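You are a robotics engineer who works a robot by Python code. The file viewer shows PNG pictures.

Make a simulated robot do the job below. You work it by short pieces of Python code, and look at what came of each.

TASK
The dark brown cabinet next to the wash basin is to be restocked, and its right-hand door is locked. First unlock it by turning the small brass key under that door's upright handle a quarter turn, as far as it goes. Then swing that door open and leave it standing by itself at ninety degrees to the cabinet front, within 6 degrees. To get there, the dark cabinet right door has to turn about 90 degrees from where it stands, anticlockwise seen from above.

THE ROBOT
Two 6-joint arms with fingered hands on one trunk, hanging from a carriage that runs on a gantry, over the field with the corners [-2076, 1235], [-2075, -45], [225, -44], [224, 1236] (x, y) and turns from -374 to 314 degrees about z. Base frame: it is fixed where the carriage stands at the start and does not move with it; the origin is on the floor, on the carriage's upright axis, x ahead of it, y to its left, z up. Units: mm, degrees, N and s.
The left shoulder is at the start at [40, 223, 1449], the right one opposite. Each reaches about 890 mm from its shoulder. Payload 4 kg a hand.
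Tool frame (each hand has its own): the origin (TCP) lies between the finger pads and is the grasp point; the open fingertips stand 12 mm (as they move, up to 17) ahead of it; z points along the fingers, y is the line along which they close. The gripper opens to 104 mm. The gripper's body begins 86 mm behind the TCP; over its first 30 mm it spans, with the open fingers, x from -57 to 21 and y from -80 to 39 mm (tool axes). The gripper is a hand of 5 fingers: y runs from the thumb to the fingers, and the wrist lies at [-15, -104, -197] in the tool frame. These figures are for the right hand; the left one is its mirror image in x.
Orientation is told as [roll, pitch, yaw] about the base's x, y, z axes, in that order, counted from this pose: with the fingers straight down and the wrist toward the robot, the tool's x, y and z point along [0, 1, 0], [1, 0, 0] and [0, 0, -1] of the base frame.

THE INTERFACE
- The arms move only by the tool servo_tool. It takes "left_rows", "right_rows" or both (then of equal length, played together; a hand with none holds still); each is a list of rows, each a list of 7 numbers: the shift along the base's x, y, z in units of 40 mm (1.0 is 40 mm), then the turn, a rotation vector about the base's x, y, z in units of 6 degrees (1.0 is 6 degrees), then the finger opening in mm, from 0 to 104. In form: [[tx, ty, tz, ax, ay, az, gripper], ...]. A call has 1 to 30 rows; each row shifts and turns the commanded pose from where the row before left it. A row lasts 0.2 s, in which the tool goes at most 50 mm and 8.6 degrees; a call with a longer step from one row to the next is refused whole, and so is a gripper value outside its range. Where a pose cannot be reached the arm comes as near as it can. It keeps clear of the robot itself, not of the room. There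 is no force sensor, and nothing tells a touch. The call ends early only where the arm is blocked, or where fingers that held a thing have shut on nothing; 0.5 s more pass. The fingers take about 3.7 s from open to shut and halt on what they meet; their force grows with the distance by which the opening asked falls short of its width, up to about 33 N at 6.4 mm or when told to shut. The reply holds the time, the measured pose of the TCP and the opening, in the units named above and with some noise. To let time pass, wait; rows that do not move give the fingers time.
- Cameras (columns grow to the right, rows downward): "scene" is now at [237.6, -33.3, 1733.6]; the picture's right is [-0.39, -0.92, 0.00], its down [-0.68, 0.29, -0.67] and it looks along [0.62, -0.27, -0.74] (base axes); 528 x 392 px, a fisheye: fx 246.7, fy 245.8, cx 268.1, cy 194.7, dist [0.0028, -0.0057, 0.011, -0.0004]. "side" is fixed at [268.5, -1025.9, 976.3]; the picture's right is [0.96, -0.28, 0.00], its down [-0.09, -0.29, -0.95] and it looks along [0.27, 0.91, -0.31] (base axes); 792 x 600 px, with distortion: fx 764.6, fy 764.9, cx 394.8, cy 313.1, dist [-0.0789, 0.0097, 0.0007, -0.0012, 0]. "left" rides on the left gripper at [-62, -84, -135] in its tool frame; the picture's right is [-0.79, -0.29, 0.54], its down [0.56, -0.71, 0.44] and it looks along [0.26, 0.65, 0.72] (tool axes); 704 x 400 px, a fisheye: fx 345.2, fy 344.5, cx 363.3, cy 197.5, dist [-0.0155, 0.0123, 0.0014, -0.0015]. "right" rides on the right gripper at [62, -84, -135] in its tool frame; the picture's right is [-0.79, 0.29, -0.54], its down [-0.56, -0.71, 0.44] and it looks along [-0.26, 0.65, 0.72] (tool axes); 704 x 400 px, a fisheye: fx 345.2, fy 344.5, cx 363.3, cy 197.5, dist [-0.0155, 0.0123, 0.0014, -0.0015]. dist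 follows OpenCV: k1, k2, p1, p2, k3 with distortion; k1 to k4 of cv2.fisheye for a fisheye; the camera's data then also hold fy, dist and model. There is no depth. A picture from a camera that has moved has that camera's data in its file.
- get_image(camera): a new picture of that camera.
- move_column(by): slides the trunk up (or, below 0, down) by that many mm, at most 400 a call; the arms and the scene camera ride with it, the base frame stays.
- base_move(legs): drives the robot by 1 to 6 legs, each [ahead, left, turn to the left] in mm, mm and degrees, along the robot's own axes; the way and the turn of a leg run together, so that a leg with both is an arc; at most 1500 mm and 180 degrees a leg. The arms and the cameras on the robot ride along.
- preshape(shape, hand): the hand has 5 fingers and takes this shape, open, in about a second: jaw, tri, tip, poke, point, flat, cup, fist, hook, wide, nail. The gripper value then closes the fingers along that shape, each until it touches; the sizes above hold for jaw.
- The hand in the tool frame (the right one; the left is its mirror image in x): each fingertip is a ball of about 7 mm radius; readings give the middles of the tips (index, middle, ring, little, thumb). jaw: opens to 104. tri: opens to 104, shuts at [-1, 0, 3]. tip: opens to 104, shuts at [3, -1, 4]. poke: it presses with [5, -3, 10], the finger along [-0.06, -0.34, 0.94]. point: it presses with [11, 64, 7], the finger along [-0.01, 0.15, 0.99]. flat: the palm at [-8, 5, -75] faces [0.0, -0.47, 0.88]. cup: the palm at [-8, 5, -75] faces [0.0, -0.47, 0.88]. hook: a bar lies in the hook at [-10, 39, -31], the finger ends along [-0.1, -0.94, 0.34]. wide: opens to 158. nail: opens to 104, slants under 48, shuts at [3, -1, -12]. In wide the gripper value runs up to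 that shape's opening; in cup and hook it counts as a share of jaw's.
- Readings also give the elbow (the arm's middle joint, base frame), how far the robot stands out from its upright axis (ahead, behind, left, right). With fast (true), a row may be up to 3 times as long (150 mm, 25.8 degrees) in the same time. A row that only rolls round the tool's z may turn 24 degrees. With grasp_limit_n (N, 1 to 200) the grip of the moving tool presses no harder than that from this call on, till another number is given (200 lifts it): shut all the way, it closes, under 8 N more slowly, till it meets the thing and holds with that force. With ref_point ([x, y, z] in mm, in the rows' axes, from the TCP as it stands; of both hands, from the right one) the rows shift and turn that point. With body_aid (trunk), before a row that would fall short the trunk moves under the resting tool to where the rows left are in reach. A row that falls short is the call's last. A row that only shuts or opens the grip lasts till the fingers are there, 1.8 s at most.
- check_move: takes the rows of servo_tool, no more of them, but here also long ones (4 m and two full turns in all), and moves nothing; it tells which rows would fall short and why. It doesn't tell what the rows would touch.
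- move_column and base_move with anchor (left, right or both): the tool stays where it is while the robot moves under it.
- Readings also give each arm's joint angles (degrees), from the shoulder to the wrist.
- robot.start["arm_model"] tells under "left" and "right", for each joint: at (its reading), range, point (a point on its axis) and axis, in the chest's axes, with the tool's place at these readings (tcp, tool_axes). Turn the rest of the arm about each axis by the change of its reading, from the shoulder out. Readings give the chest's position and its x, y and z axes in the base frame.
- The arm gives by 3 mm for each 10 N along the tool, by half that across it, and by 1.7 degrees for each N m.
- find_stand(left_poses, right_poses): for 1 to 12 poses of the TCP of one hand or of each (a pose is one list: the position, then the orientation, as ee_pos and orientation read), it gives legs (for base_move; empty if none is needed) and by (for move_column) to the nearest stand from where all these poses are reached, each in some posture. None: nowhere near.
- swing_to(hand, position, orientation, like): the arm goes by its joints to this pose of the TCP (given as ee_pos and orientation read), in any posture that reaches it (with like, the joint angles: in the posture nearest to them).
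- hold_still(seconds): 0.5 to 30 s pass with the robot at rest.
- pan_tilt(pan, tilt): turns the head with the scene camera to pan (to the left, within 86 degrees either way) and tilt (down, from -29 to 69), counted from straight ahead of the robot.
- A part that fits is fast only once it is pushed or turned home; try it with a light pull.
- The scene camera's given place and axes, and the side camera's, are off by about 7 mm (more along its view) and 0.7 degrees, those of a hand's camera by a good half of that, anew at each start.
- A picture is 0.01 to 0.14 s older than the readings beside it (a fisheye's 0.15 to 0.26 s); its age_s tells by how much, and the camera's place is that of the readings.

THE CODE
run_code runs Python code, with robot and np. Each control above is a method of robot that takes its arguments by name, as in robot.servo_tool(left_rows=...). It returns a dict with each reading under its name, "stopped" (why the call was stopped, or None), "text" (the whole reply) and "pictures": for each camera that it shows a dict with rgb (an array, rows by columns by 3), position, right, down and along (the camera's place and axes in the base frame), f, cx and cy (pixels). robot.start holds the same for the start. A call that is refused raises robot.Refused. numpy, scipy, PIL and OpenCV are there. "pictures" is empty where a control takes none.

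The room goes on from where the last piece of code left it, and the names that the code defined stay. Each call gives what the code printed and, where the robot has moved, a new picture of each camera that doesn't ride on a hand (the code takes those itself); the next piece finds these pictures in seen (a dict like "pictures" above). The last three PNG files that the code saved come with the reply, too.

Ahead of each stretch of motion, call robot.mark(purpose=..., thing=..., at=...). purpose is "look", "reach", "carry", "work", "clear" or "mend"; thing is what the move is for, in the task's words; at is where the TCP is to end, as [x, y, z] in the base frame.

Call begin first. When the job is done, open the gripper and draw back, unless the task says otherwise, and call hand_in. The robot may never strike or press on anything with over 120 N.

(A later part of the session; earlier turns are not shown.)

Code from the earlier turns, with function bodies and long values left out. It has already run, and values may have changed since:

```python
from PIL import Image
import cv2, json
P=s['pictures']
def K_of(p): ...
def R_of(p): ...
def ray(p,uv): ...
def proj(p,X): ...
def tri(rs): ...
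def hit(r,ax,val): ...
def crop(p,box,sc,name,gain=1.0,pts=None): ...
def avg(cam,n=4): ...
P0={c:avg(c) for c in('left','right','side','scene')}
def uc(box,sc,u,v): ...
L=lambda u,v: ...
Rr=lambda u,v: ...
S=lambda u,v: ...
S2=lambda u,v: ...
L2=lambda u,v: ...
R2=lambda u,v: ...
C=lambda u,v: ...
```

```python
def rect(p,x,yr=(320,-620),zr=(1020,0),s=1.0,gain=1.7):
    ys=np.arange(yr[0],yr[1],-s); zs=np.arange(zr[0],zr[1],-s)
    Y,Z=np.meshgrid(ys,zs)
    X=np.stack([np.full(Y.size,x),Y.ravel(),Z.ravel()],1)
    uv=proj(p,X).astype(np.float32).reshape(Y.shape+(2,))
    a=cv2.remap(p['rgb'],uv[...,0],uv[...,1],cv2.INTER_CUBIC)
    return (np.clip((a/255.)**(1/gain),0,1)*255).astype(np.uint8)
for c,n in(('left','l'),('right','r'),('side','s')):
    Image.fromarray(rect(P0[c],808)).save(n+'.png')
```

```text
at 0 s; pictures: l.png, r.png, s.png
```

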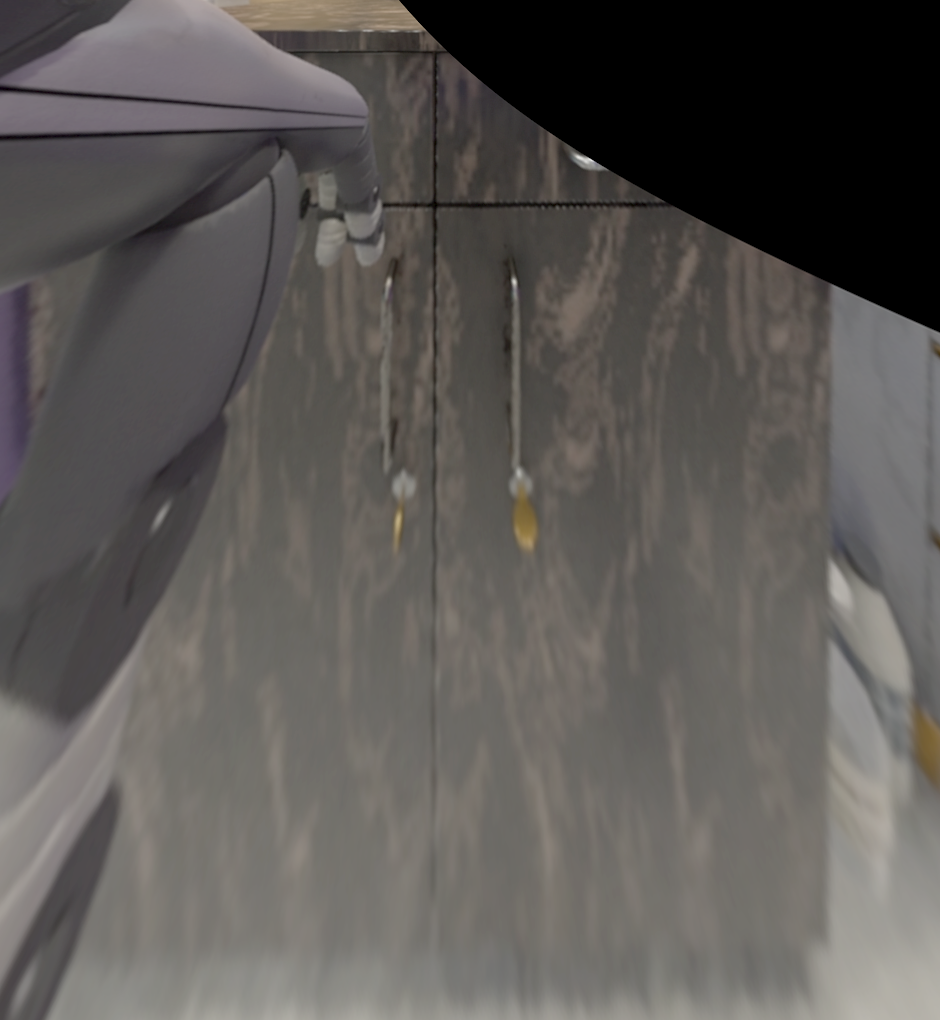

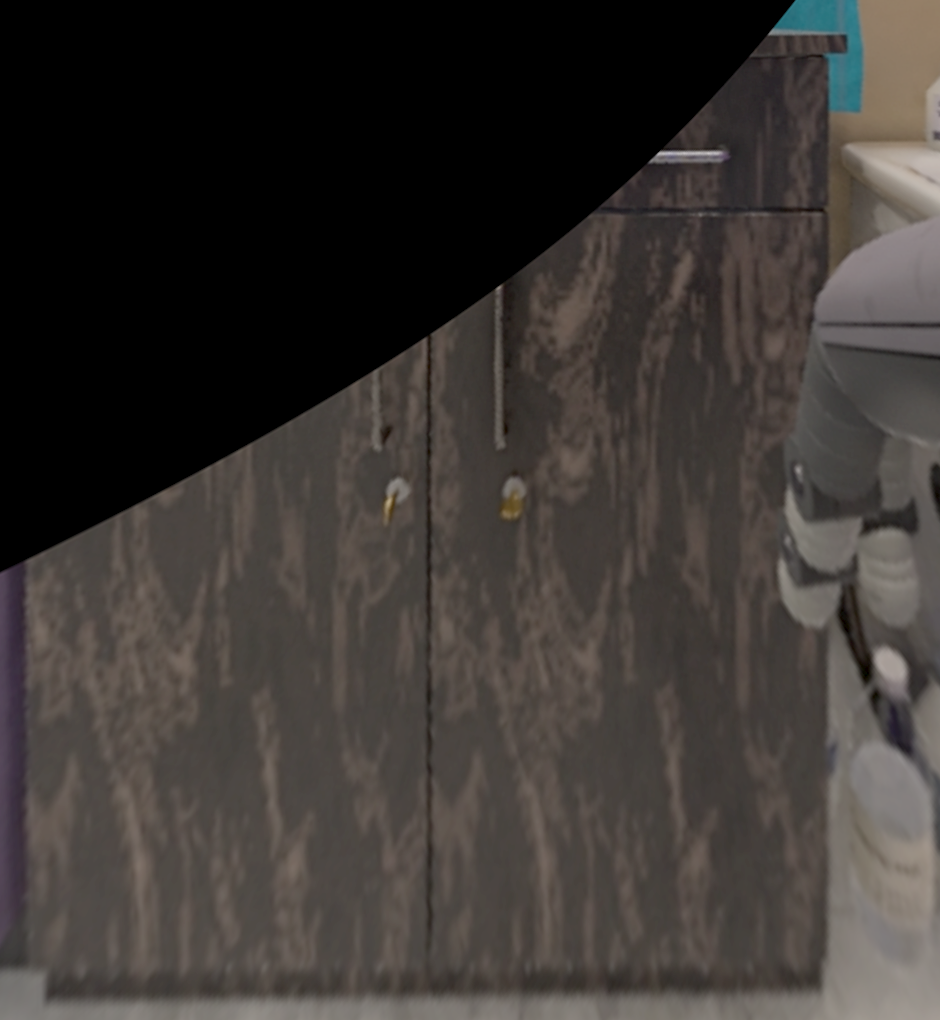

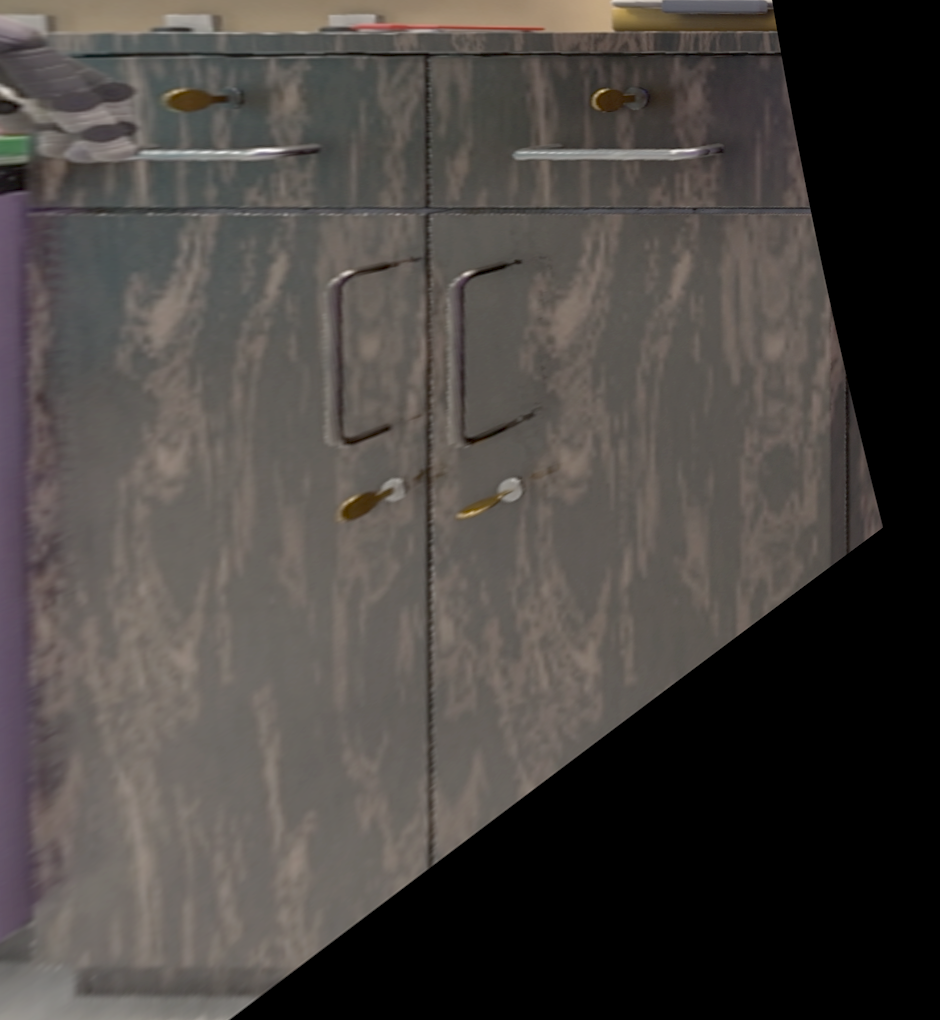

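```python
from scipy.spatial.transform import Rotation as Rot
from scipy.optimize import least_squares
C3=lambda u,v:ray(P0['scene'],uc((0,0),3,u,v))
for n,uv in dict(knob=(1235,998),top=(1365,890),mid=(1190,1085),low=(1130,1160),base=(1030,1165)).items():
    print(n,[hit(C3(*uv),2,z)[:2] for z in (0,400,600,800,1000)])
crop(P0['scene'],(320,240,528,392),6,'s.png',1.4)
AM=robot.start['arm_model']
def fk(h,q):
    m=AM[h];R=np.eye(3);t=np.zeros(3);pts=[]
    for i in range(7):
        p=np.array(m['point'][i]);a=np.array(m['axis'][i])
        pts.append(R@p+t)
        if np.linalg.norm(a)<.5: continue
        Ri=Rot.from_rotvec(a/np.linalg.norm(a)*np.radians(q[i]-m['at'][i])).as_matrix()
        t=t+R@(p-Ri@p);R=R@Ri
    return R@np.array(m['tcp'])+t,R@np.array(m['tool_axes']).T,np.array(pts)
IDX=[0,1,3,4,5,6]
def ik(h,pos,R,q0,chest=(0,0,1449.7),head=0):
    Rc=Rot.from_euler('z',head,degrees=True).as_matrix()
    p=Rc.T@(np.array(pos)-np.array(chest));Rt=Rc.T@R
    rg=np.array(AM[h]['range'])[IDX]
    def full(x):
        q=np.zeros(7);q[IDX]=x;return q
    def f(x):
        a,b,_=fk(h,full(x))
        return np.r_[a-p,300*Rot.from_matrix(b@Rt.T).as_rotvec()]
    r=least_squares(f,np.clip(np.array(q0)[IDX],rg[:,0]+.01,rg[:,1]-.01),bounds=(rg[:,0],rg[:,1]),max_nfev=40)
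    q=full(r.x)
    return q,np.linalg.norm(r.fun),fk(h,q)[2]@Rc.T+np.array(chest)
R0=np.array([[0,1,0],[1,0,0],[0,0,-1.]]).T
def o2R(o): return Rot.from_euler('xyz',o,degrees=True).as_matrix()@R0
def R2o(R): return Rot.from_matrix(R@R0.T).as_euler('xyz',degrees=True)
def rot(ax,a): return Rot.from_euler(ax,a,degrees=True).as_matrix()
Rk=rot('y',-90)@R0
print(Rk)
qr=robot.start['right_joint angles']
for ch in [(0,0,830),(100,-40,830),(100,-40,900),(170,-40,900)]:
    print(ch)
    q0,e,pts=ik('right',[784,-195,533],Rk,qr,ch)
    for sg in(1,-1):
        q=q0
        for a in range(0,91,15):
            q,e,pts=ik('right',[784,-195,533],rot('x',sg*a)@Rk,q,ch)
            if a%45==0: print(sg*a,q,round(e,1),pts[3],pts[5])
        if sg==1: qh=q
    q=qh
    H=np.array([817,-510,0])
    for a in range(0,91,15):
        p=H+rot('z',a)@(np.array([781,-187,690])-H)
        q,e,pts=ik('right',p,rot('z',10+a*0.7)@rot('x',90)@Rk,q,ch)
        print('door',a,q,round(e,1),pts[3],pts[5])
```

```text
knob [array([    1. , -1082.3]), array([  55.6, -840.3]), array([  82.9, -719.2]), array([ 110.2, -598.2]), array([ 137.5, -477.2])]
top [array([  -12.5, -1646.8]), array([   45.2, -1274.5]), array([   74.1, -1088.4]), array([ 102.9, -902.2]), array([ 131.8, -716.1])]
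mid [array([-111.7, -853.6]), array([ -31.1, -664.3]), array([   9.2, -569.7]), array([  49.5, -475. ]), array([  89.8, -380.4])]
low [array([-181.4, -633.6]), array([ -84.7, -495.1]), array([ -36.4, -425.8]), array([  11.9, -356.6]), array([  60.3, -287.3])]
base [array([ -61.8, -430.4]), array([   7.3, -338.7]), array([  41.8, -292.9]), array([  76.3, -247.1]), array([ 110.9, -201.3])]
[[ 0.  0.  1.]
 [ 1.  0.  0.]
 [ 0.  1. -0.]]
(0, 0, 830)
0 [49.  -6.6  0.  10.9  1.8 65.5 -7.3] 16.2 [ 317.9 -183.4  628.7] [ 572.8 -209.9  442.5]
45 [ 50.1 -12.3   0.   17.1  34.   60.6   7.6] 8.1 [ 317.3 -149.8  637.6] [ 579.8 -133.5  455.3]
90 [ 64.3 -14.3   0.    2.   66.4  57.1  28.4] 12.6 [ 353.5 -138.   712.5] [597.9 -85.3 509.5]
0 [49.  -6.6  0.  10.9  1.8 65.5 -7.3] 16.2 [ 317.9 -183.4  628.7] [ 572.8 -209.9  442.5]
-45 [ 51.7   0.1   0.    5.1 -28.2  64.3 -25.4] 0.5 [ 328.6 -223.6  640.3] [ 586.4 -279.3  470.2]
-90 [ 39.5   5.7   0.   37.9 -71.8  43.1 -18.4] 0.0 [ 281.  -257.4  585. ] [ 586.8 -299.4  548. ]
door 0 [ 76.6 -14.4   0.    2.   71.4  50.3  19.6] 87.8 [ 371.1 -137.3  782.1] [651.5 -78.9 634.3]
door 15 [ 68.2 -12.    0.    2.   45.9  49.7  45.1] 175.0 [ 363.6 -151.5  732.8] [ 630.7 -129.3  556.3]
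door 30 [56.9  2.7  0.   2.  -3.7 54.3 96.7] 232.9 [ 344.5 -239.5  667.7] [ 592.7 -316.7  487.6]
door 45 [ 53.5  22.2   0.    2.  -38.2  69.7 134. ] 239.6 [ 314.  -353.   664.7] [ 540.  -515.1  521.2]
door 60 [-12.2  55.6   0.  111.3 -11.7  -2.  155.6] 24.8 [  28.3 -506.8  633.5] [ 338.1 -462.6  673.4]
door 75 [-24.8  77.2   0.   96.4  31.8  32.3 128.6] 28.9 [  35.4 -558.5  748. ] [ 339.6 -598.3  657.6]
door 90 [-49.3  99.8   0.   75.9  50.1  66.6 129.5] 0.0 [ 104.  -562.1  845.2] [ 336.5 -704.1  675. ]
(100, -40, 830)
0 [ 20.6 -12.4   0.   57.3  -4.6  48.8  -8.8] 0.0 [ 286.8 -189.3  526.1] [ 586.8 -210.   428.6]
45 [ 20.2 -20.2   0.   66.1  30.6  44.5  -5.7] 0.0 [ 280.  -144.1  537.5] [ 586.8 -131.8  448.6]
90 [ 18.1 -22.6   0.   84.   82.9  41.  -19.4] 0.0 [ 267.4 -131.1  537.3] [586.8 -90.6 518. ]
0 [ 20.6 -12.4   0.   57.3  -4.6  48.8  -8.8] 0.0 [ 286.8 -189.3  526.1] [ 586.8 -210.   428.6]
-45 [ 18.9  -3.8   0.   61.5 -39.4  43.1 -11.8] 0.0 [ 279.7 -240.3  514.9] [ 586.8 -279.4  469.8]
-90 [ 18.6   4.5   0.   71.5 -86.   38.4   0.3] 0.0 [ 278.1 -289.8  514.6] [ 586.8 -299.4  548. ]
door 0 [ 20.2 -19.7   0.  108.1 126.2  41.2 -66.2] 0.0 [ 280.  -146.8  536.4] [ 568.7 -118.4  675. ]
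door 15 [  7.7  -7.8   0.  126.1 154.7  44.3 -79.4] 0.0 [ 215.6 -216.2  496.2] [ 477.3 -178.6  675. ]
door 30 [ -4.4  16.9   0.  138.6 164.   45.3 -61.7] 26.5 [ 144.8 -363.1  499.4] [ 397.5 -247.3  654.6]
door 45 [-15.7  71.5   0.  144.  161.1  45.6  -6.8] 11.9 [ 139.6 -589.3  716.8] [ 357.5 -361.7  669.8]
door 60 [-44.3 101.8   0.  141.2 122.   64.1  41.9] 64.7 [ 210.9 -599.8  859.4] [ 346.2 -421.9  628. ]
door 75 [-42.1  80.8   0.  105.3  52.   48.4 103.6] 98.8 [ 125.5 -602.6  768.9] [ 388.2 -604.3  583.8]
door 90 [-34.9  81.    0.   76.1  23.4  67.7 138.6] 60.4 [ 133.8 -602.8  768.4] [ 389.7 -738.3  634.3]
(100, -40, 900)
0 [ 30.5 -10.4   0.   27.2  -1.2  69.2  -9.9] 0.0 [ 337.8 -200.6  623.8] [ 586.8 -210.   428.6]
45 [ 28.2 -17.3   0.   39.4  27.6  61.4   5.6] 0.0 [ 321.9 -160.9  624.7] [ 586.8 -131.8  448.6]
90 [ 20.7 -20.7   0.   67.9  70.6  44.6   0.1] 0.0 [ 282.  -141.4  609.6] [586.8 -90.6 518. ]
0 [ 30.5 -10.4   0.   27.2  -1.2  69.2  -9.9] 0.0 [ 337.8 -200.6  623.8] [ 586.8 -210.   428.6]
-45 [ 23.1  -3.7   0.   42.9 -31.7  54.8 -23.1] 0.0 [ 302.5 -240.8  596. ] [ 586.8 -279.4  469.8]
-90 [ 18.7   2.1   0.   59.  -72.8  39.8 -19.4] 0.0 [ 278.9 -275.9  584. ] [ 586.8 -299.4  548. ]
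door 0 [ 16.  -18.9   0.  102.2 117.4  35.  -53.5] 0.0 [ 258.6 -151.8  595.2] [ 568.7 -118.4  675. ]
door 15 [  1.9  -7.3   0.  119.8 148.8  33.5 -70.9] 0.0 [ 181.8 -219.1  560. ] [ 477.3 -178.6  675. ]
door 30 [ -9.   17.6   0.  131.5 164.   35.4 -59.3] 4.8 [ 118.4 -367.1  571.4] [ 400.4 -258.6  671.4]
door 45 [-23.   57.4   0.  139.3 151.   36.1 -11.8] 0.0 [  95.6 -553.   717.7] [ 346.3 -359.5  675. ]
door 60 [-53.4  96.2   0.  134.6 108.3  60.2  47.8] 27.6 [ 187.8 -605.1  897.9] [ 327.8 -455.2  649.2]
door 75 [-52.   82.6   0.  108.1  60.6  52.1  91.9] 55.4 [ 123.9 -604.2  849.1] [ 346.3 -593.   616.8]
door 90 [-45.8  81.1   0.   81.9  32.3  65.1 125.6] 25.2 [ 122.9 -602.9  841.1] [ 355.6 -716.3  653.3]
(170, -40, 900)
0 [ 11.8 -12.2   0.   55.7  -6.   59.1  -8. ] 0.0 [ 308.5 -190.1  577.1] [ 586.8 -210.   428.6]
45 [ 10.9 -20.6   0.   64.1  22.5  52.9   4. ] 0.0 [ 300.8 -142.2  589.4] [ 586.8 -131.8  448.6]
90 [  6.6 -23.    0.   86.3  71.7  37.6  -5.6] 12.5 [ 276.6 -128.6  588.9] [ 589.7 -103.9  516.3]
0 [ 11.8 -12.2   0.   55.7  -6.   59.1  -8. ] 0.0 [ 308.5 -190.1  577.1] [ 586.8 -210.   428.6]
-45 [  8.6  -4.1   0.   62.9 -35.4  50.4 -18.6] 0.0 [ 291.4 -238.2  565.2] [ 586.8 -279.4  469.8]
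-90 [  6.1   3.2   0.   75.5 -76.3  38.6 -13.4] 0.0 [ 276.8 -281.9  561.7] [ 586.8 -299.4  548. ]
door 0 [  3.6 -23.    0.  116.1 122.8  31.2 -62.7] 2.4 [ 259.9 -128.6  585.8] [ 568.9 -121.3  674.9]
door 15 [-10.1  -9.3   0.  131.2 151.3  31.8 -74.6] 0.0 [ 180.5 -207.2  560.4] [ 477.3 -178.6  675. ]
door 30 [-20.9  23.    0.  143.1 157.7  38.1 -50. ] 0.0 [ 125.4 -397.4  593.3] [ 401.5 -260.4  675. ]
door 45 [-38.4  60.7   0.  144.  126.2  39.7   7.7] 28.1 [ 129.2 -563.1  749.2] [ 364.3 -368.4  648.3]
door 60 [-66.   91.1   0.  138.4  96.2  69.1  45. ] 54.1 [ 228.2 -607.   875. ] [ 330.7 -437.7  620.3]
door 75 [-65.4  82.8   0.  108.9  60.   67.1  85.8] 83.2 [ 183.6 -604.4  854.7] [ 347.2 -588.2  578. ]
door 90 [-57.4  82.    0.   79.9  37.3  78.2 118.5] 56.2 [ 186.1 -603.8  848.9] [ 370.8 -730.9  620.2]
at 0 s; pictures: s.png
```

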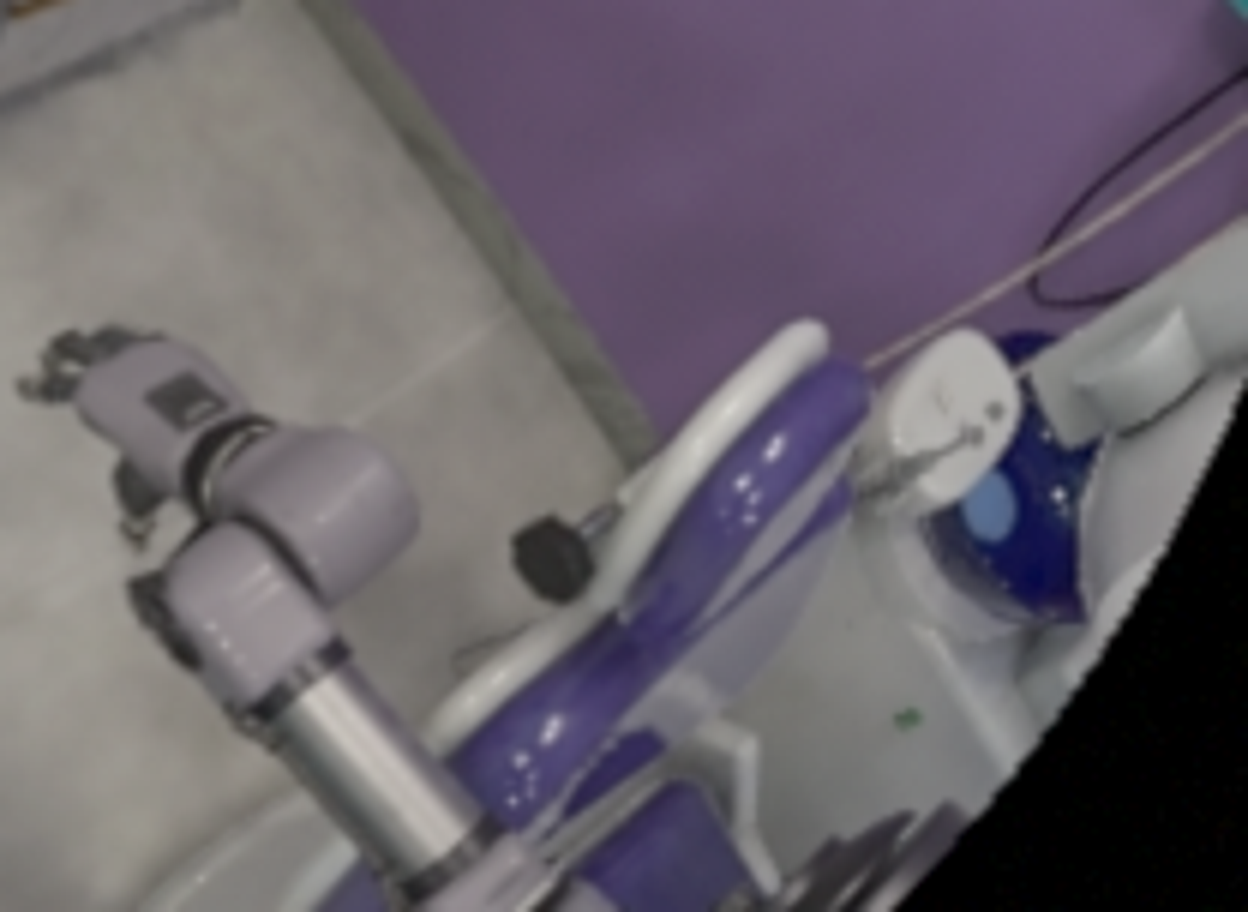

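```python
st=robot.start
def pose(h,r=None):
    r=r or st
    return np.array(r[h+'_ee_pos'],float),o2R(r[h+'_orientation'])
def prof(n,ramp=.3):
    t=(np.arange(n)+.5)/n
    v=np.minimum(1,np.minimum(t,1-t)/ramp)
    return np.r_[0,np.cumsum(v)/v.sum()]
def rows_of(poses,gs):
    out=[]
    for i in range(1,len(poses)):
        (p0,Ra),(p1,Rb)=poses[i-1],poses[i]
        g=gs if np.isscalar(gs) else gs[i]
        out.append([float(x) for x in np.r_[(p1-p0)/40,np.degrees(Rot.from_matrix(Rb@Ra.T).as_rotvec())/6,g]])
    return out
def line(a,b,n):
    rv=Rot.from_matrix(b[1]@a[1].T).as_rotvec()
    return [(a[0]+s*(np.array(b[0],float)-a[0]),Rot.from_rotvec(rv*s).as_matrix()@a[1]) for s in prof(n)]
def show(r,hs=('right',)):
    global st
    st=r
    print('stopped',r['stopped'],'t',r['clock'],'chest',r['chest position'],r['robot x, y, heading'])
    for h in hs: print(h,r[h+'_ee_pos'],r[h+'_orientation'],'w',r[h+'_width'],'q',r[h+'_joint angles'],'elb',r[h+'_elbow'])
RL=o2R([0,-60,-35])
pl=line(pose('left'),([400,170,1075],RL),16)
pr=line(pose('right'),([470,-155,1033],Rk),16)
for h,ps in(('left',pl),('right',pr)):
    q=st[h+'_joint angles']
    for p,R in ps[1:]:
        q,e,pts=ik(h,p,R,q);print(h,q,round(e,1),pts[3],pts[5])
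lr=rows_of(pl,103.3); rr=rows_of(pr,40)
print(robot.check_move(left_rows=lr,right_rows=rr)['text'])
for ch in [(210,-40,930),(210,-40,950),(210,-25,950),(210,-25,930)]:
    print(ch)
    q0,e,pts=ik('right',[784,-195,533],Rk,qr,ch)
    for sg in(1,-1):
        q=q0
        for a in range(0,101,10):
            q,e,pts=ik('right',[784,-195,533],rot('x',sg*a)@Rk,q,ch)
            if a in(0,50,80,100): print(sg*a,q,round(e,1),pts[3],pts[5])
```

```text
left [  56.6  -22.3    0.     2.   135.4   30.5 -132.3] 3.7 [ 322.4   92.6 1299.5] [ 513.8  -66.7 1097.3]
left [  56.3  -22.1    0.     2.   134.3   29.2 -131.9] 16.4 [ 322.2   93.7 1298.1] [ 513.   -63.8 1093.8]
left [  55.9  -21.7    0.     2.   132.1   27.  -130.9] 37.5 [ 321.7   95.8 1295.4] [ 511.5  -58.3 1087.4]
left [  55.1  -21.1    0.     2.   128.1   23.4 -128.5] 66.5 [ 320.7   99.2 1290.8] [ 508.3  -48.9 1076.2]
left [  53.7  -20.3    0.     2.   118.1   17.7 -120.6] 102.6 [ 318.1  103.7 1283.2] [ 501.5  -32.1 1056.2]
left [ 50.4 -21.4   0.    2.   76.   13.1 -80.9] 138.1 [ 306.1   97.4 1268.8] [ 482.9   -2.5 1018.5]
left [ 39.6 -19.9   0.    2.    2.3  24.7 -11.6] 165.2 [ 269.6  105.9 1219.7] [451.9  59.2 964.8]
left [ 32.9 -13.9   0.    2.  -20.3  43.3   8.6] 181.9 [ 246.9  140.3 1185.7] [419.2 122.9 923.2]
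left [ 29.2  -8.8   0.    2.  -28.6  58.3  15.7] 190.9 [ 232.4  170.5 1167.7] [394.5 177.8 899.1]
left [ 26.8  -4.4   0.    2.  -32.8  70.4  19.1] 195.1 [ 221.8  196.5 1157.1] [375.1 225.1 885.4]
left [ 25.1  -0.6   0.    2.  -35.3  80.9  21. ] 196.0 [ 213.2  219.6 1150.8] [359.  267.6 877.9]
left [ 23.8   2.7   0.    2.  -36.8  89.6  22.1] 194.9 [ 206.3  239.4 1147.4] [345.9 304.2 874.9]
left [ 23.    5.2   0.    2.  -37.6  95.8  22.7] 193.1 [ 201.6  254.  1145.9] [336.8 331.1 874.5]
left [ 22.5   6.8   0.    2.  -38.1 100.1  23.1] 191.3 [ 198.4  264.  1145.5] [330.7 349.7 875.2]
left [ 22.2   7.8   0.    2.  -38.3 102.6  23.3] 190.2 [ 196.7  269.9 1145.4] [327.2 360.6 875.9]
left [ 22.1   8.2   0.    2.  -38.4 103.4  23.3] 189.7 [ 196.1  271.8 1145.4] [326.  364.2 876.2]
right [-27.1  16.8   0.  107.1  10.8 -41.7   7.2] 0.0 [ -83.1 -322.5 1142.7] [ 220.9 -366.7 1061.4]
right [-27.7  15.8   0.  107.6   9.5 -39.1   7.3] 0.0 [ -87.4 -316.7 1142.6] [ 216.4 -361.2 1061.2]
right [-28.7  14.    0.  108.2   7.3 -34.7   7.4] 0.0 [ -93.7 -306.3 1142.3] [ 209.5 -352.  1060.1]
right [-29.7  11.3   0.  108.5   4.4 -28.3   7.3] 0.0 [-100.8 -290.7 1141.7] [ 200.9 -339.1 1057. ]
right [-30.5   7.7   0.  108.1   1.  -19.7   6.8] 0.0 [-106.8 -269.4 1140.5] [ 192.2 -322.5 1050.4]
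right [-30.6   3.9   0.  106.7  -2.  -10.1   5.9] 0.0 [-109.  -246.6 1139. ] [ 186.1 -304.8 1040.5]
right [-30.2   0.3   0.  105.4   0.7  -1.2  -0.4] 0.0 [-107.2 -224.7 1137.2] [ 183.6 -287.  1028.3]
right [-29.   -2.9   0.  101.   -6.5  10.    3.7] 0.0 [-100.  -205.4 1134.4] [ 185.2 -269.3 1014.2]
right [-27.1  -5.8   0.   97.   -7.8  20.2   2.2] 0.0 [ -88.9 -188.3 1131.1] [ 190.9 -251.6  998.8]
right [-24.4  -8.2   0.   92.1  -8.8  30.4   0.7] 0.0 [ -73.4 -174.  1127.2] [ 200.9 -233.8  982.8]
right [-21.1 -10.2   0.   86.5  -9.5  40.6  -0.9] 0.0 [ -53.7 -162.2 1122.9] [ 215.3 -216.1  966.6]
right [-17.3 -11.7   0.   80.5  -9.9  50.2  -2.5] 0.0 [ -31.1 -153.3 1119. ] [ 232.7 -199.5  952. ]
right [-13.8 -12.6   0.   75.3 -10.2  57.7  -3.8] 0.0 [ -10.7 -147.7 1116.4] [ 248.8 -186.6  941.2]
right [-11.1 -13.2   0.   71.2 -10.4  63.1  -4.7] 0.0 [   5.4 -144.3 1115.2] [ 261.7 -177.3  934. ]
right [ -9.3 -13.5   0.   68.6 -10.5  66.4  -5.4] 0.0 [  15.8 -142.5 1114.7] [ 270.  -171.8  929.9]
right [ -8.7 -13.6   0.   67.7 -10.5  67.5  -5.6] 0.0 [  19.4 -141.9 1114.6] [ 272.8 -170.   928.6]
left hand would fall short: row 1, 2, 3, 4, 5, 6, 7, 8, 9, 10, 11, 12, 13, 14, 15, 16 (row 1: joint 2, 3 at its end (1 is at the shoulder); short by 4.0 mm and 1.0 degrees; another posture of the arm reaches the last pose; with body_aid the robot looks for a place from which the rows are in reach)
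right hand would fall short: row 12, 13, 14, 15, 16 (row 12: the arm would meet the robot's body; short by 12.0 mm and 4.0 degrees; the last pose is in reach with the trunk moved by -300.0 mm; with body_aid the robot looks for a place from which the rows are in reach)
left fingertips at the last pose, as now bent (base frame): [[419.0, 142.0, 1124.0], [432.0, 159.0, 1124.0], [442.0, 178.0, 1126.0], [441.0, 207.0, 1131.0], [377.0, 185.0, 1023.0]]
right fingertips at the last pose, as now bent (base frame): [[473.0, -144.0, 1092.0], [474.0, -165.0, 1093.0], [470.0, -186.0, 1093.0], [452.0, -210.0, 1089.0], [472.0, -155.0, 975.0]]
(210, -40, 930)
0 [  7.2 -12.2   0.   55.3  -6.7  64.1  -7.7] 0.0 [ 322.2 -190.3  600.1] [ 586.8 -210.   428.6]
50 [  5.6 -21.6   0.   65.5  22.6  55.3   8.9] 0.0 [ 311.2 -136.3  614.6] [ 586.8 -124.6  454.4]
80 [  3.  -23.    0.   79.1  48.8  41.8  10.3] 19.4 [ 296.9 -128.6  615.3] [ 592.6 -114.   490.9]
100 [ -0.6 -23.    0.   92.8  81.4  35.   -4.9] 16.0 [ 277.1 -128.6  613. ] [ 589.4 -107.2  535.4]
0 [  7.2 -12.2   0.   55.3  -6.7  64.1  -7.7] 0.0 [ 322.2 -190.3  600.1] [ 586.8 -210.   428.6]
-50 [  2.9  -3.5   0.   65.2 -37.3  52.5 -22.3] 0.0 [ 297.3 -242.3  588.5] [ 586.8 -284.6  477.3]
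-80 [  0.3   1.1   0.   74.5 -61.5  42.2 -22.5] 0.0 [ 282.2 -269.4  586.2] [ 586.8 -300.4  529.6]
-100 [ -0.5   3.9   0.   80.8 -83.1  37.  -16.3] 0.0 [ 277.  -286.4  586.5] [ 586.8 -295.2  565.9]
(210, -40, 950)
0 [ 10.  -11.5   0.   47.4  -5.6  69.2  -8.3] 0.0 [ 338.3 -194.3  623.2] [ 586.8 -210.   428.6]
50 [  7.9 -20.4   0.   58.6  23.   59.8  10.9] 0.0 [ 324.3 -143.   634.7] [ 586.8 -124.6  454.4]
80 [  4.3 -23.    0.   73.6  46.3  45.6  14.1] 11.7 [ 303.9 -128.6  636.4] [ 590.4 -105.9  493.5]
100 [  0.6 -23.    0.   87.6  75.3  36.7   2.4] 12.1 [ 283.4 -128.6  633.6] [ 589.2 -102.6  534.8]
0 [ 10.  -11.5   0.   47.4  -5.6  69.2  -8.3] 0.0 [ 338.3 -194.3  623.2] [ 586.8 -210.   428.6]
-50 [  4.3  -3.4   0.   59.7 -35.5  55.7 -25.3] 0.0 [ 306.2 -242.6  609.8] [ 586.8 -284.6  477.4]
-80 [  1.1   0.6   0.   70.2 -58.6  43.9 -27.1] 0.0 [ 286.8 -266.8  606.6] [ 586.8 -300.4  529.6]
-100 [ -0.2   3.1   0.   76.8 -79.2  37.4 -22.2] 0.0 [ 279.1 -281.4  606.3] [ 586.8 -295.2  565.9]
(210, -25, 950)
0 [  9.7 -10.1   0.   48.2  -4.9  68.8  -7.2] 0.0 [ 337.1 -187.8  621.2] [ 586.8 -210.   428.6]
50 [  7.3 -19.    0.   60.3  23.8  58.4  11.4] 0.0 [ 321.4 -136.   631.1] [ 586.8 -124.6  454.4]
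80 [  2.9 -23.    0.   76.8  48.2  44.3  11.7] 0.5 [ 296.3 -113.6  635.2] [586.9 -95.2 499.9]
100 [  0.  -23.    0.   88.6  75.2  37.3   2.3] 0.2 [ 280.3 -113.6  633.3] [586.8 -89.8 536.4]
0 [  9.7 -10.1   0.   48.2  -4.9  68.8  -7.2] 0.0 [ 337.1 -187.8  621.2] [ 586.8 -210.   428.6]
-50 [  4.4  -1.7   0.   59.6 -34.5  56.2 -24.5] 0.0 [ 306.7 -237.6  609.4] [ 586.8 -284.6  477.4]
-80 [  1.2   2.5   0.   70.  -57.1  44.5 -26.8] 0.0 [ 287.3 -262.8  606.9] [ 586.8 -300.4  529.6]
-100 [ -0.2   5.    0.   76.6 -77.2  37.9 -22.3] 0.0 [ 279.3 -277.8  607.1] [ 586.8 -295.2  565.9]
(210, -25, 930)
0 [  7.  -10.7   0.   56.   -5.9  63.7  -6.6] 0.0 [ 321.3 -184.4  598.1] [ 586.8 -210.   428.6]
50 [  5.1 -20.1   0.   67.1  23.7  54.    9.3] 0.0 [ 308.8 -129.7  610.9] [ 586.8 -124.6  454.4]
80 [  1.8 -23.    0.   81.9  50.7  40.9   7.9] 7.8 [ 290.3 -113.6  614.4] [ 589.  -102.6  496.7]
100 [ -1.  -23.    0.   93.5  80.7  35.8  -4.4] 4.3 [ 274.9 -113.6  612.8] [587.5 -94.3 536.1]
0 [  7.  -10.7   0.   56.   -5.9  63.7  -6.6] 0.0 [ 321.3 -184.4  598.1] [ 586.8 -210.   428.6]
-50 [  2.9  -1.7   0.   65.1 -36.2  53.  -21.6] 0.0 [ 297.7 -237.8  588.1] [ 586.8 -284.6  477.3]
-80 [  0.4   3.    0.   74.3 -59.8  42.7 -22.3] 0.0 [ 282.6 -265.8  586.6] [ 586.8 -300.4  529.6]
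-100 [ -0.5   5.9   0.   80.5 -80.9  37.4 -16.6] 0.0 [ 277.1 -283.3  587.5] [ 586.8 -295.2  565.9]
at 0 s; pictures: scene, side
```

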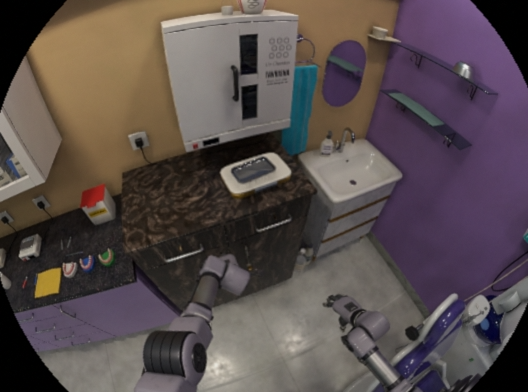

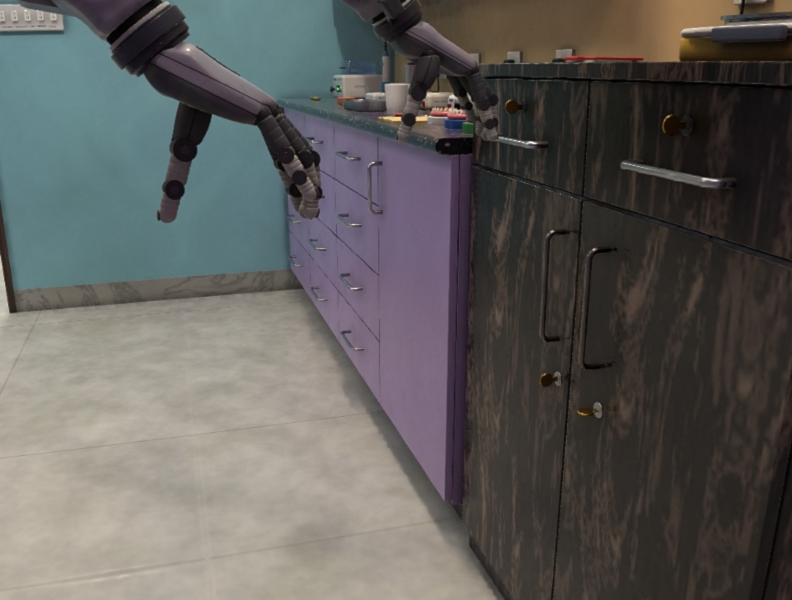

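```python
def emul(poses,ch,head=0,g=40):
    c0=np.array(st['chest position']);h0=st['robot x, y, heading'][2]
    Rz=rot('z',h0-head)
    ps=[pose('right')]+[(c0+Rz@(np.array(p,float)-np.array(ch)),Rz@R) for p,R in poses]
    t=robot.check_move(right_rows=rows_of(ps,g))['text']
    return t.split('\n')[0][:200]
KEY=np.array([784,-195,533.])
for ch in [(210,30,950),(210,60,950),(210,90,950),(160,0,920),(160,30,920),(160,60,920),(110,0,880),(110,30,880)]:
    for sg in (1,-1):
        ps=[(KEY-[90,0,0],Rk),(KEY,Rk)]+[(KEY,rot('x',sg*a)@Rk) for a in range(20,101,20)]+[(KEY-[40,0,0],rot('x',sg*90)@Rk)]
        print(ch,sg,emul(ps,ch))
```

```text
(210, 30, 950) 1 right hand would fall short: row 1, 5, 6, 7, 8 (row 1: the arm can't take that pose from this posture; short by 172.0 mm and 58.0 degrees; another posture of the arm reaches the last pose; with body_a
(210, 30, 950) -1 right hand would fall short: row 1 (row 1: the arm can't take that pose from this posture; short by 172.0 mm and 58.0 degrees; another posture of the arm reaches the last pose; with body_aid the robot
(210, 60, 950) 1 right hand would fall short: row 1, 2, 6, 7, 8 (row 1: the arm can't take that pose from this posture; short by 166.0 mm and 59.0 degrees; another posture of the arm reaches the last pose; with body_a
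(210, 60, 950) -1 right hand would fall short: row 1, 2 (row 1: the arm can't take that pose from this posture; short by 166.0 mm and 59.0 degrees; another posture of the arm reaches the last pose; with body_aid the ro
(210, 90, 950) 1 right hand would fall short: row 1, 2 (row 1: the arm can't take that pose from this posture; short by 161.0 mm and 60.0 degrees; another posture of the arm reaches the last pose; with body_aid the ro
(210, 90, 950) -1 right hand would fall short: row 1, 2 (row 1: the arm can't take that pose from this posture; short by 161.0 mm and 60.0 degrees; another posture of the arm reaches the last pose; with body_aid the ro
(160, 0, 920) 1 right hand would fall short: row 4, 5, 6, 7, 8 (row 4: the arm would meet the robot's body; short by 0.0 mm and 20.0 degrees; the last pose is in reach with the trunk moved by 150.0 mm; with body_aid 
(160, 0, 920) -1 every row is in reach
(160, 30, 920) 1 right hand would fall short: row 1, 5, 6, 7, 8 (row 1: the arm can't take that pose from this posture; short by 191.0 mm and 55.0 degrees; another posture of the arm reaches the last pose; with body_a
(160, 30, 920) -1 right hand would fall short: row 1 (row 1: the arm can't take that pose from this posture; short by 191.0 mm and 55.0 degrees; another posture of the arm reaches the last pose; with body_aid the robot
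(160, 60, 920) 1 right hand would fall short: row 1 (row 1: the arm can't take that pose from this posture; short by 189.0 mm and 56.0 degrees; another posture of the arm reaches the last pose; with body_aid the robot
(160, 60, 920) -1 right hand would fall short: row 1 (row 1: the arm can't take that pose from this posture; short by 189.0 mm and 56.0 degrees; another posture of the arm reaches the last pose; with body_aid the robot
(110, 0, 880) 1 right hand would fall short: row 4, 5, 6, 7, 8 (row 4: the arm would meet the other arm; short by 0.0 mm and 20.0 degrees; the last pose is in reach with the trunk moved by 150.0 mm; with body_aid the
(110, 0, 880) -1 every row is in reach
(110, 30, 880) 1 right hand would fall short: row 1, 4, 5, 6, 7, 8 (row 1: the arm can't take that pose from this posture; short by 210.0 mm and 51.0 degrees; another posture of the arm reaches the last pose; with bod
(110, 30, 880) -1 right hand would fall short: row 1 (row 1: the arm can't take that pose from this posture; short by 210.0 mm and 51.0 degrees; another posture of the arm reaches the last pose; with body_aid the robot
at 0 s; pictures: scene, side
```

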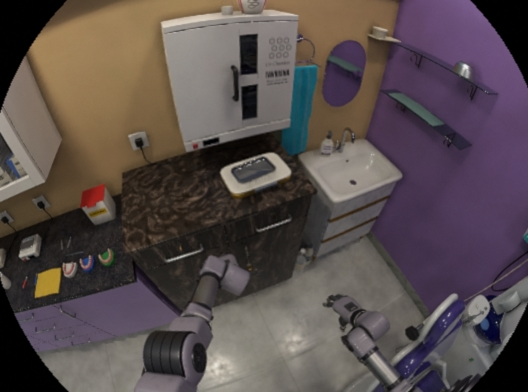

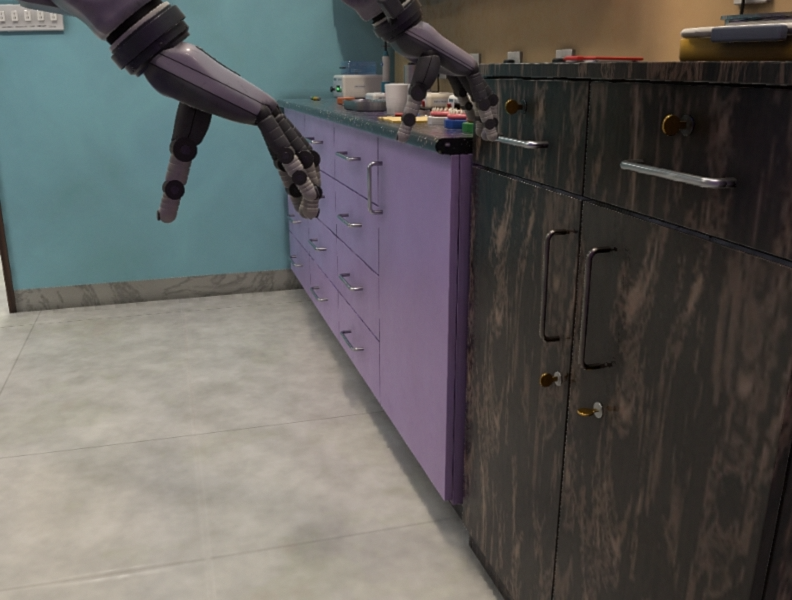

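```python
def emul(poses,ch,head=0,g=40,n0=10):
    c0=np.array(st['chest position']);h0=st['robot x, y, heading'][2]
    Rz=rot('z',h0-head)
    ps=[(c0+Rz@(np.array(p,float)-np.array(ch)),Rz@R) for p,R in poses]
    ps=line(pose('right'),ps[0],n0)+ps[1:]
    t=robot.check_move(right_rows=rows_of(ps,g))['text']
    return t.split('\n')[0][:170]
for ch in [(200,100,940),(200,130,940),(170,100,920),(170,80,920)]:
    for sg in (1,-1):
        ps=[(KEY-[90,0,0],Rk),(KEY,Rk)]+[(KEY,rot('x',sg*a)@Rk) for a in range(20,101,20)]+[(KEY-[40,0,0],rot('x',sg*90)@Rk)]
        print(ch,sg,emul(ps,ch))
H=np.array([817,-510,0.]);Rh=rot('x',90)@Rk
def doorposes(y0,y1,pitch,z=690,step=10,hp=(781,-187)):
    return [(H+rot('z',a)@(np.array([*hp,z])-H),rot('z',y0+(y1-y0)*a/90)@rot('y',pitch)@Rh) for a in np.arange(0,91,step)]
for ch,pitch in [((200,100,940),0),((200,100,1050),0),((200,100,1050),20),((200,30,1150),20),((200,-40,1220),20)]:
    ps=doorposes(25,60,pitch)
    print(ch,pitch,emul(ps,ch))
    q=[0,-10,0,90,70,30,0]
    for i,(p,R) in enumerate(ps):
        q,e,pts=ik('right',p,R,q,ch);print('  ',i*10,q,round(e,1),pts[3],pts[5])
```

```text
(200, 100, 940) 1 right hand would fall short: row 4, 5, 6, 7, 8, 9, 10, 11 (row 4: the arm can't take that pose from this posture; short by 7.0 mm and 2.0 degrees; another posture of the 
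(200, 100, 940) -1 right hand would fall short: row 4, 5, 6, 7, 8, 9, 10, 11 (row 4: the arm can't take that pose from this posture; short by 7.0 mm and 2.0 degrees; another posture of the 
(200, 130, 940) 1 right hand would fall short: row 4, 5, 6, 7, 8, 9, 10, 11, 12 (row 4: the arm can't take that pose from this posture; short by 9.0 mm and 3.0 degrees; another posture of 
(200, 130, 940) -1 right hand would fall short: row 4, 5, 6, 7, 8, 9, 10, 11 (row 4: the arm can't take that pose from this posture; short by 9.0 mm and 3.0 degrees; another posture of the 
(170, 100, 920) 1 right hand would fall short: row 5, 6, 7, 8, 9, 10, 11 (row 5: the arm can't take that pose from this posture; short by 42.0 mm and 13.0 degrees; another posture of the a
(170, 100, 920) -1 right hand would fall short: row 5, 6, 7, 8, 9, 10, 11 (row 5: the arm can't take that pose from this posture; short by 42.0 mm and 13.0 degrees; another posture of the a
(170, 80, 920) 1 right hand would fall short: row 5, 6, 7, 8, 9, 10, 11 (row 5: the arm can't take that pose from this posture; short by 38.0 mm and 12.0 degrees; another posture of the a
(170, 80, 920) -1 right hand would fall short: row 5, 6, 7, 8, 9, 10, 11 (row 5: the arm can't take that pose from this posture; short by 38.0 mm and 12.0 degrees; another posture of the a
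(200, 100, 940) 0 right hand would fall short: row 12, 13, 14, 15, 16, 17, 18, 19 (row 12: joint 6 at its end (1 is at the shoulder); short by 11.0 mm and 1.0 degrees; another posture of t
   0 [ -2.5  24.9   0.  117.5 157.3  32.4 -45.1] 0.0 [ 256.6 -267.8  626.9] [ 558.1 -175.7  675. ]
   10 [-12.6  36.5   0.  126.1 154.   33.5 -31.1] 0.0 [ 209.1 -327.7  663.5] [ 502.4 -202.   675. ]
   20 [-25.1  52.2   0.  133.2 141.2  37.3  -6.8] 0.0 [ 178.  -394.9  736.2] [ 450.4 -237.8  675. ]
   30 [-43.8  74.5   0.  137.2 121.4  51.5  24.8] 0.0 [ 198.2 -454.6  852.7] [ 403.8 -282.3  675. ]
   40 [-65.9  96.2   0.  133.3 107.8  76.6  46.8] 22.6 [ 286.2 -465.1  927.5] [ 371.1 -321.5  651.7]
   50 [-66.   83.1   0.  122.4  88.6  67.3  59.5] 51.6 [ 214.3 -464.6  895.5] [ 351.7 -378.4  616.6]
   60 [-66.   77.8   0.  106.7  70.3  67.5  80. ] 65.9 [ 185.8 -459.3  882.8] [ 336.  -460.6  597.7]
   70 [-66.   77.5   0.   90.1  58.7  73.6  98.2] 61.9 [ 184.3 -458.9  882.1] [ 322.5 -547.3  605.3]
   80 [-66.   78.9   0.   75.6  52.9  79.9 111.6] 41.0 [ 191.8 -460.6  885.4] [ 312.1 -619.4  633.2]
   90 [-66.   80.8   0.   64.6  50.4  84.2 120.9] 7.1 [ 201.9 -462.6  889.9] [ 307.7 -670.   668.6]
(200, 100, 1050) 0 right hand would fall short: row 7, 8, 9, 10, 11, 12, 13, 14, 15, 16, 17, 18, 19 (row 7: the arm can't take that pose from this posture; short by 13.0 mm and 4.0 degrees;
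   0 [ -4.8  15.5   0.  103.2 131.9  17.4 -27.4] 0.0 [ 242.3 -214.9  717. ] [ 558.2 -175.7  675. ]
   10 [-14.3  22.2   0.  111.1 129.5  16.8 -18.6] 0.0 [ 190.7 -253.1  733.9] [ 502.4 -202.   675. ]
   20 [-24.   29.8   0.  117.1 116.9  17.3   0.2] 0.0 [ 146.4 -294.   764.9] [ 450.4 -237.8  675. ]
   30 [-33.8  36.9   0.  119.6  94.6  19.8  27.2] 0.0 [ 112.1 -329.5  804.4] [ 403.8 -282.3  675. ]
   40 [-42.9  44.1   0.  117.   71.8  26.8  54.6] 0.0 [  93.9 -362.5  848.5] [ 364.1 -334.6  675. ]
   50 [-50.8  52.9   0.  110.4  59.7  38.3  73.3] 0.0 [  98.1 -397.4  895.4] [ 332.5 -393.5  675. ]
   60 [-55.3  58.9   0.  100.2  51.1  49.2  88.2] 0.0 [ 111.2 -417.7  924.1] [ 310.2 -457.6  675. ]
   70 [-52.3  59.    0.   85.   37.9  57.7 105.3] 0.0 [ 118.5 -418.1  917.8] [ 297.8 -525.3  675. ]
   80 [-38.9  55.1   0.   62.   18.8  68.7 125. ] 0.0 [ 140.  -405.3  878. ] [ 296.  -594.9  675. ]
   90 [  0.2  50.    0.    8.6 -14.8  98.5 140. ] 3.7 [ 271.1 -386.5  828.9] [ 303.9 -661.   677.7]
(200, 100, 1050) 20 right hand would fall short: row 14, 15, 16, 17, 18, 19 (row 14: joint 6 at its end (1 is at the shoulder); short by 59.0 mm and 4.0 degrees; another posture of the arm r
   0 [ -2.9  20.1   0.  108.3 164.   35.9 -65.8] 8.2 [ 253.6 -241.   725.7] [ 562.9 -166.8  737.8]
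   10 [-13.1  29.3   0.  116.2 164.   33.6 -56.8] 12.1 [ 201.3 -291.3  750.9] [ 503.6 -193.1  734.1]
   20 [-22.6  44.3   0.  122.1 163.5  32.4 -42.1] 0.0 [ 173.1 -363.3  811.1] [ 456.1 -234.1  743.4]
   30 [-35.6  59.7   0.  127.1 145.8  33.4 -13.5] 0.0 [ 163.5 -420.1  891.3] [ 409.2 -278.2  743.4]
   40 [-54.2  78.8   0.  128.4 121.5  44.9  20.8] 0.0 [ 203.3 -460.5  986.3] [ 369.2 -330.2  743.4]
   50 [-66.   84.4   0.  121.1 102.8  52.2  40.9] 19.9 [ 221.8 -465.5 1008.8] [ 343.2 -383.1  721.7]
   60 [-66.   76.8   0.  107.4  77.5  48.4  62.5] 35.6 [ 180.5 -458.   990.4] [ 324.7 -455.8  702. ]
   70 [-66.   75.1   0.   92.3  58.2  53.   83.7] 32.4 [ 171.5 -455.5  986.4] [ 310.9 -532.6  706.9]
   80 [-66.   76.3   0.   79.1  48.2  59.7  97.5] 13.6 [ 178.  -457.3  989.3] [ 303.6 -597.5  729.1]
   90 [-40.2  64.3   0.   52.8  11.5  66.6 124.3] 0.0 [ 166.6 -433.   916.5] [ 308.4 -658.7  743.4]
(200, 30, 1150) 20 right hand would fall short: row 12, 13, 14, 15, 16, 17, 18, 19 (row 12: joint 6 at its end (1 is at the shoulder); short by 29.0 mm and 2.0 degrees; another posture of t
   0 [ -2.7   4.7   0.   93.9 146.1  22.  -62. ] 0.0 [ 254.2 -221.1  806. ] [ 564.3 -172.9  743.4]
   10 [-11.6  10.3   0.  101.4 153.6  19.4 -64.2] 0.0 [ 201.6 -254.7  812.3] [ 508.3 -198.8  743.4]
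   20 [-19.9  18.2   0.  107.2 155.9  16.6 -59.3] 0.0 [ 156.9 -300.3  832.4] [ 456.1 -234.1  743.4]
   30 [-28.   27.5   0.  111.9 148.3  14.1 -43.8] 0.0 [ 123.3 -351.7  866.3] [ 409.2 -278.3  743.4]
   40 [-36.1  36.    0.  115.3 126.5  12.8 -16. ] 0.0 [ 100.4 -395.1  907.2] [ 369.2 -330.2  743.4]
   50 [-43.3  39.9   0.  114.4  87.   12.8  24.9] 0.0 [  80.8 -413.8  937.3] [ 337.4 -388.8  743.4]
   60 [-46.5  40.5   0.  102.9  35.6  20.3  76. ] 0.0 [  71.  -416.3  947.8] [ 314.7 -452.5  743.4]
   70 [-46.9  46.3   0.   90.2  22.   32.9  94.5] 0.0 [  86.9 -441.6  965.4] [ 302.  -519.9  743.4]
   80 [-41.4  48.7   0.   73.    9.   46.4 109.9] 0.0 [ 112.6 -451.7  959.9] [ 299.8 -589.2  743.4]
   90 [-26.5  48.2   0.   47.5  -7.4  64.2 122.5] 0.0 [ 164.6 -449.5  931.3] [ 308.4 -658.7  743.4]
(200, -40, 1220) 20 right hand would fall short: row 7, 8, 9, 10, 11, 12, 13, 14, 15, 16, 17 (row 7: the arm can't take that pose from this posture; short by 34.0 mm and 10.0 degrees; anothe
   0 [  0.8  -8.6   0.   79.5 105.8  16.2 -33.5] 0.0 [ 275.  -211.4  880.3] [ 564.3 -172.9  743.4]
   10 [ -8.8  -4.5   0.   89.1 119.2  11.5 -43.8] 0.0 [ 217.6 -236.2  876.4] [ 508.3 -198.8  743.4]
   20 [-16.9   1.6   0.   95.6 129.6   7.5 -48.9] 0.0 [ 168.9 -272.6  882.1] [ 456.1 -234.1  743.4]
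   30 [-24.    8.7   0.  100.4 130.4   4.2 -43.6] 0.0 [ 129.6 -315.2  896.9] [ 409.2 -278.3  743.4]
   40 [-30.3  13.6   0.  104.9 105.    1.7 -14.7] 0.0 [  97.3 -344.   916. ] [ 369.2 -330.2  743.4]
   50 [-35.7  19.8   0.  107.9  84.2   1.5  10.4] 14.7 [  75.4 -379.7  939.6] [ 342.1 -383.3  758.3]
   60 [-40.7  28.5   0.  109.1  74.6   4.   26.1] 35.4 [  65.7 -427.1  971.1] [ 323.5 -434.3  777.7]
   70 [-35.6  27.9   0.   78.4  -4.8  34.7 104.1] 0.0 [  87.7 -424.1  955.2] [ 302.  -519.9  743.4]
   80 [-31.9  34.    0.   65.6  -7.7  46.5 110.9] 0.0 [ 115.  -455.3  961.7] [ 299.8 -589.2  743.4]
   90 [-21.5  37.4   0.   44.9 -15.2  62.1 117.3] 0.0 [ 167.8 -471.9  954.6] [ 308.4 -658.7  743.4]
at 0 s; pictures: scene, side
```

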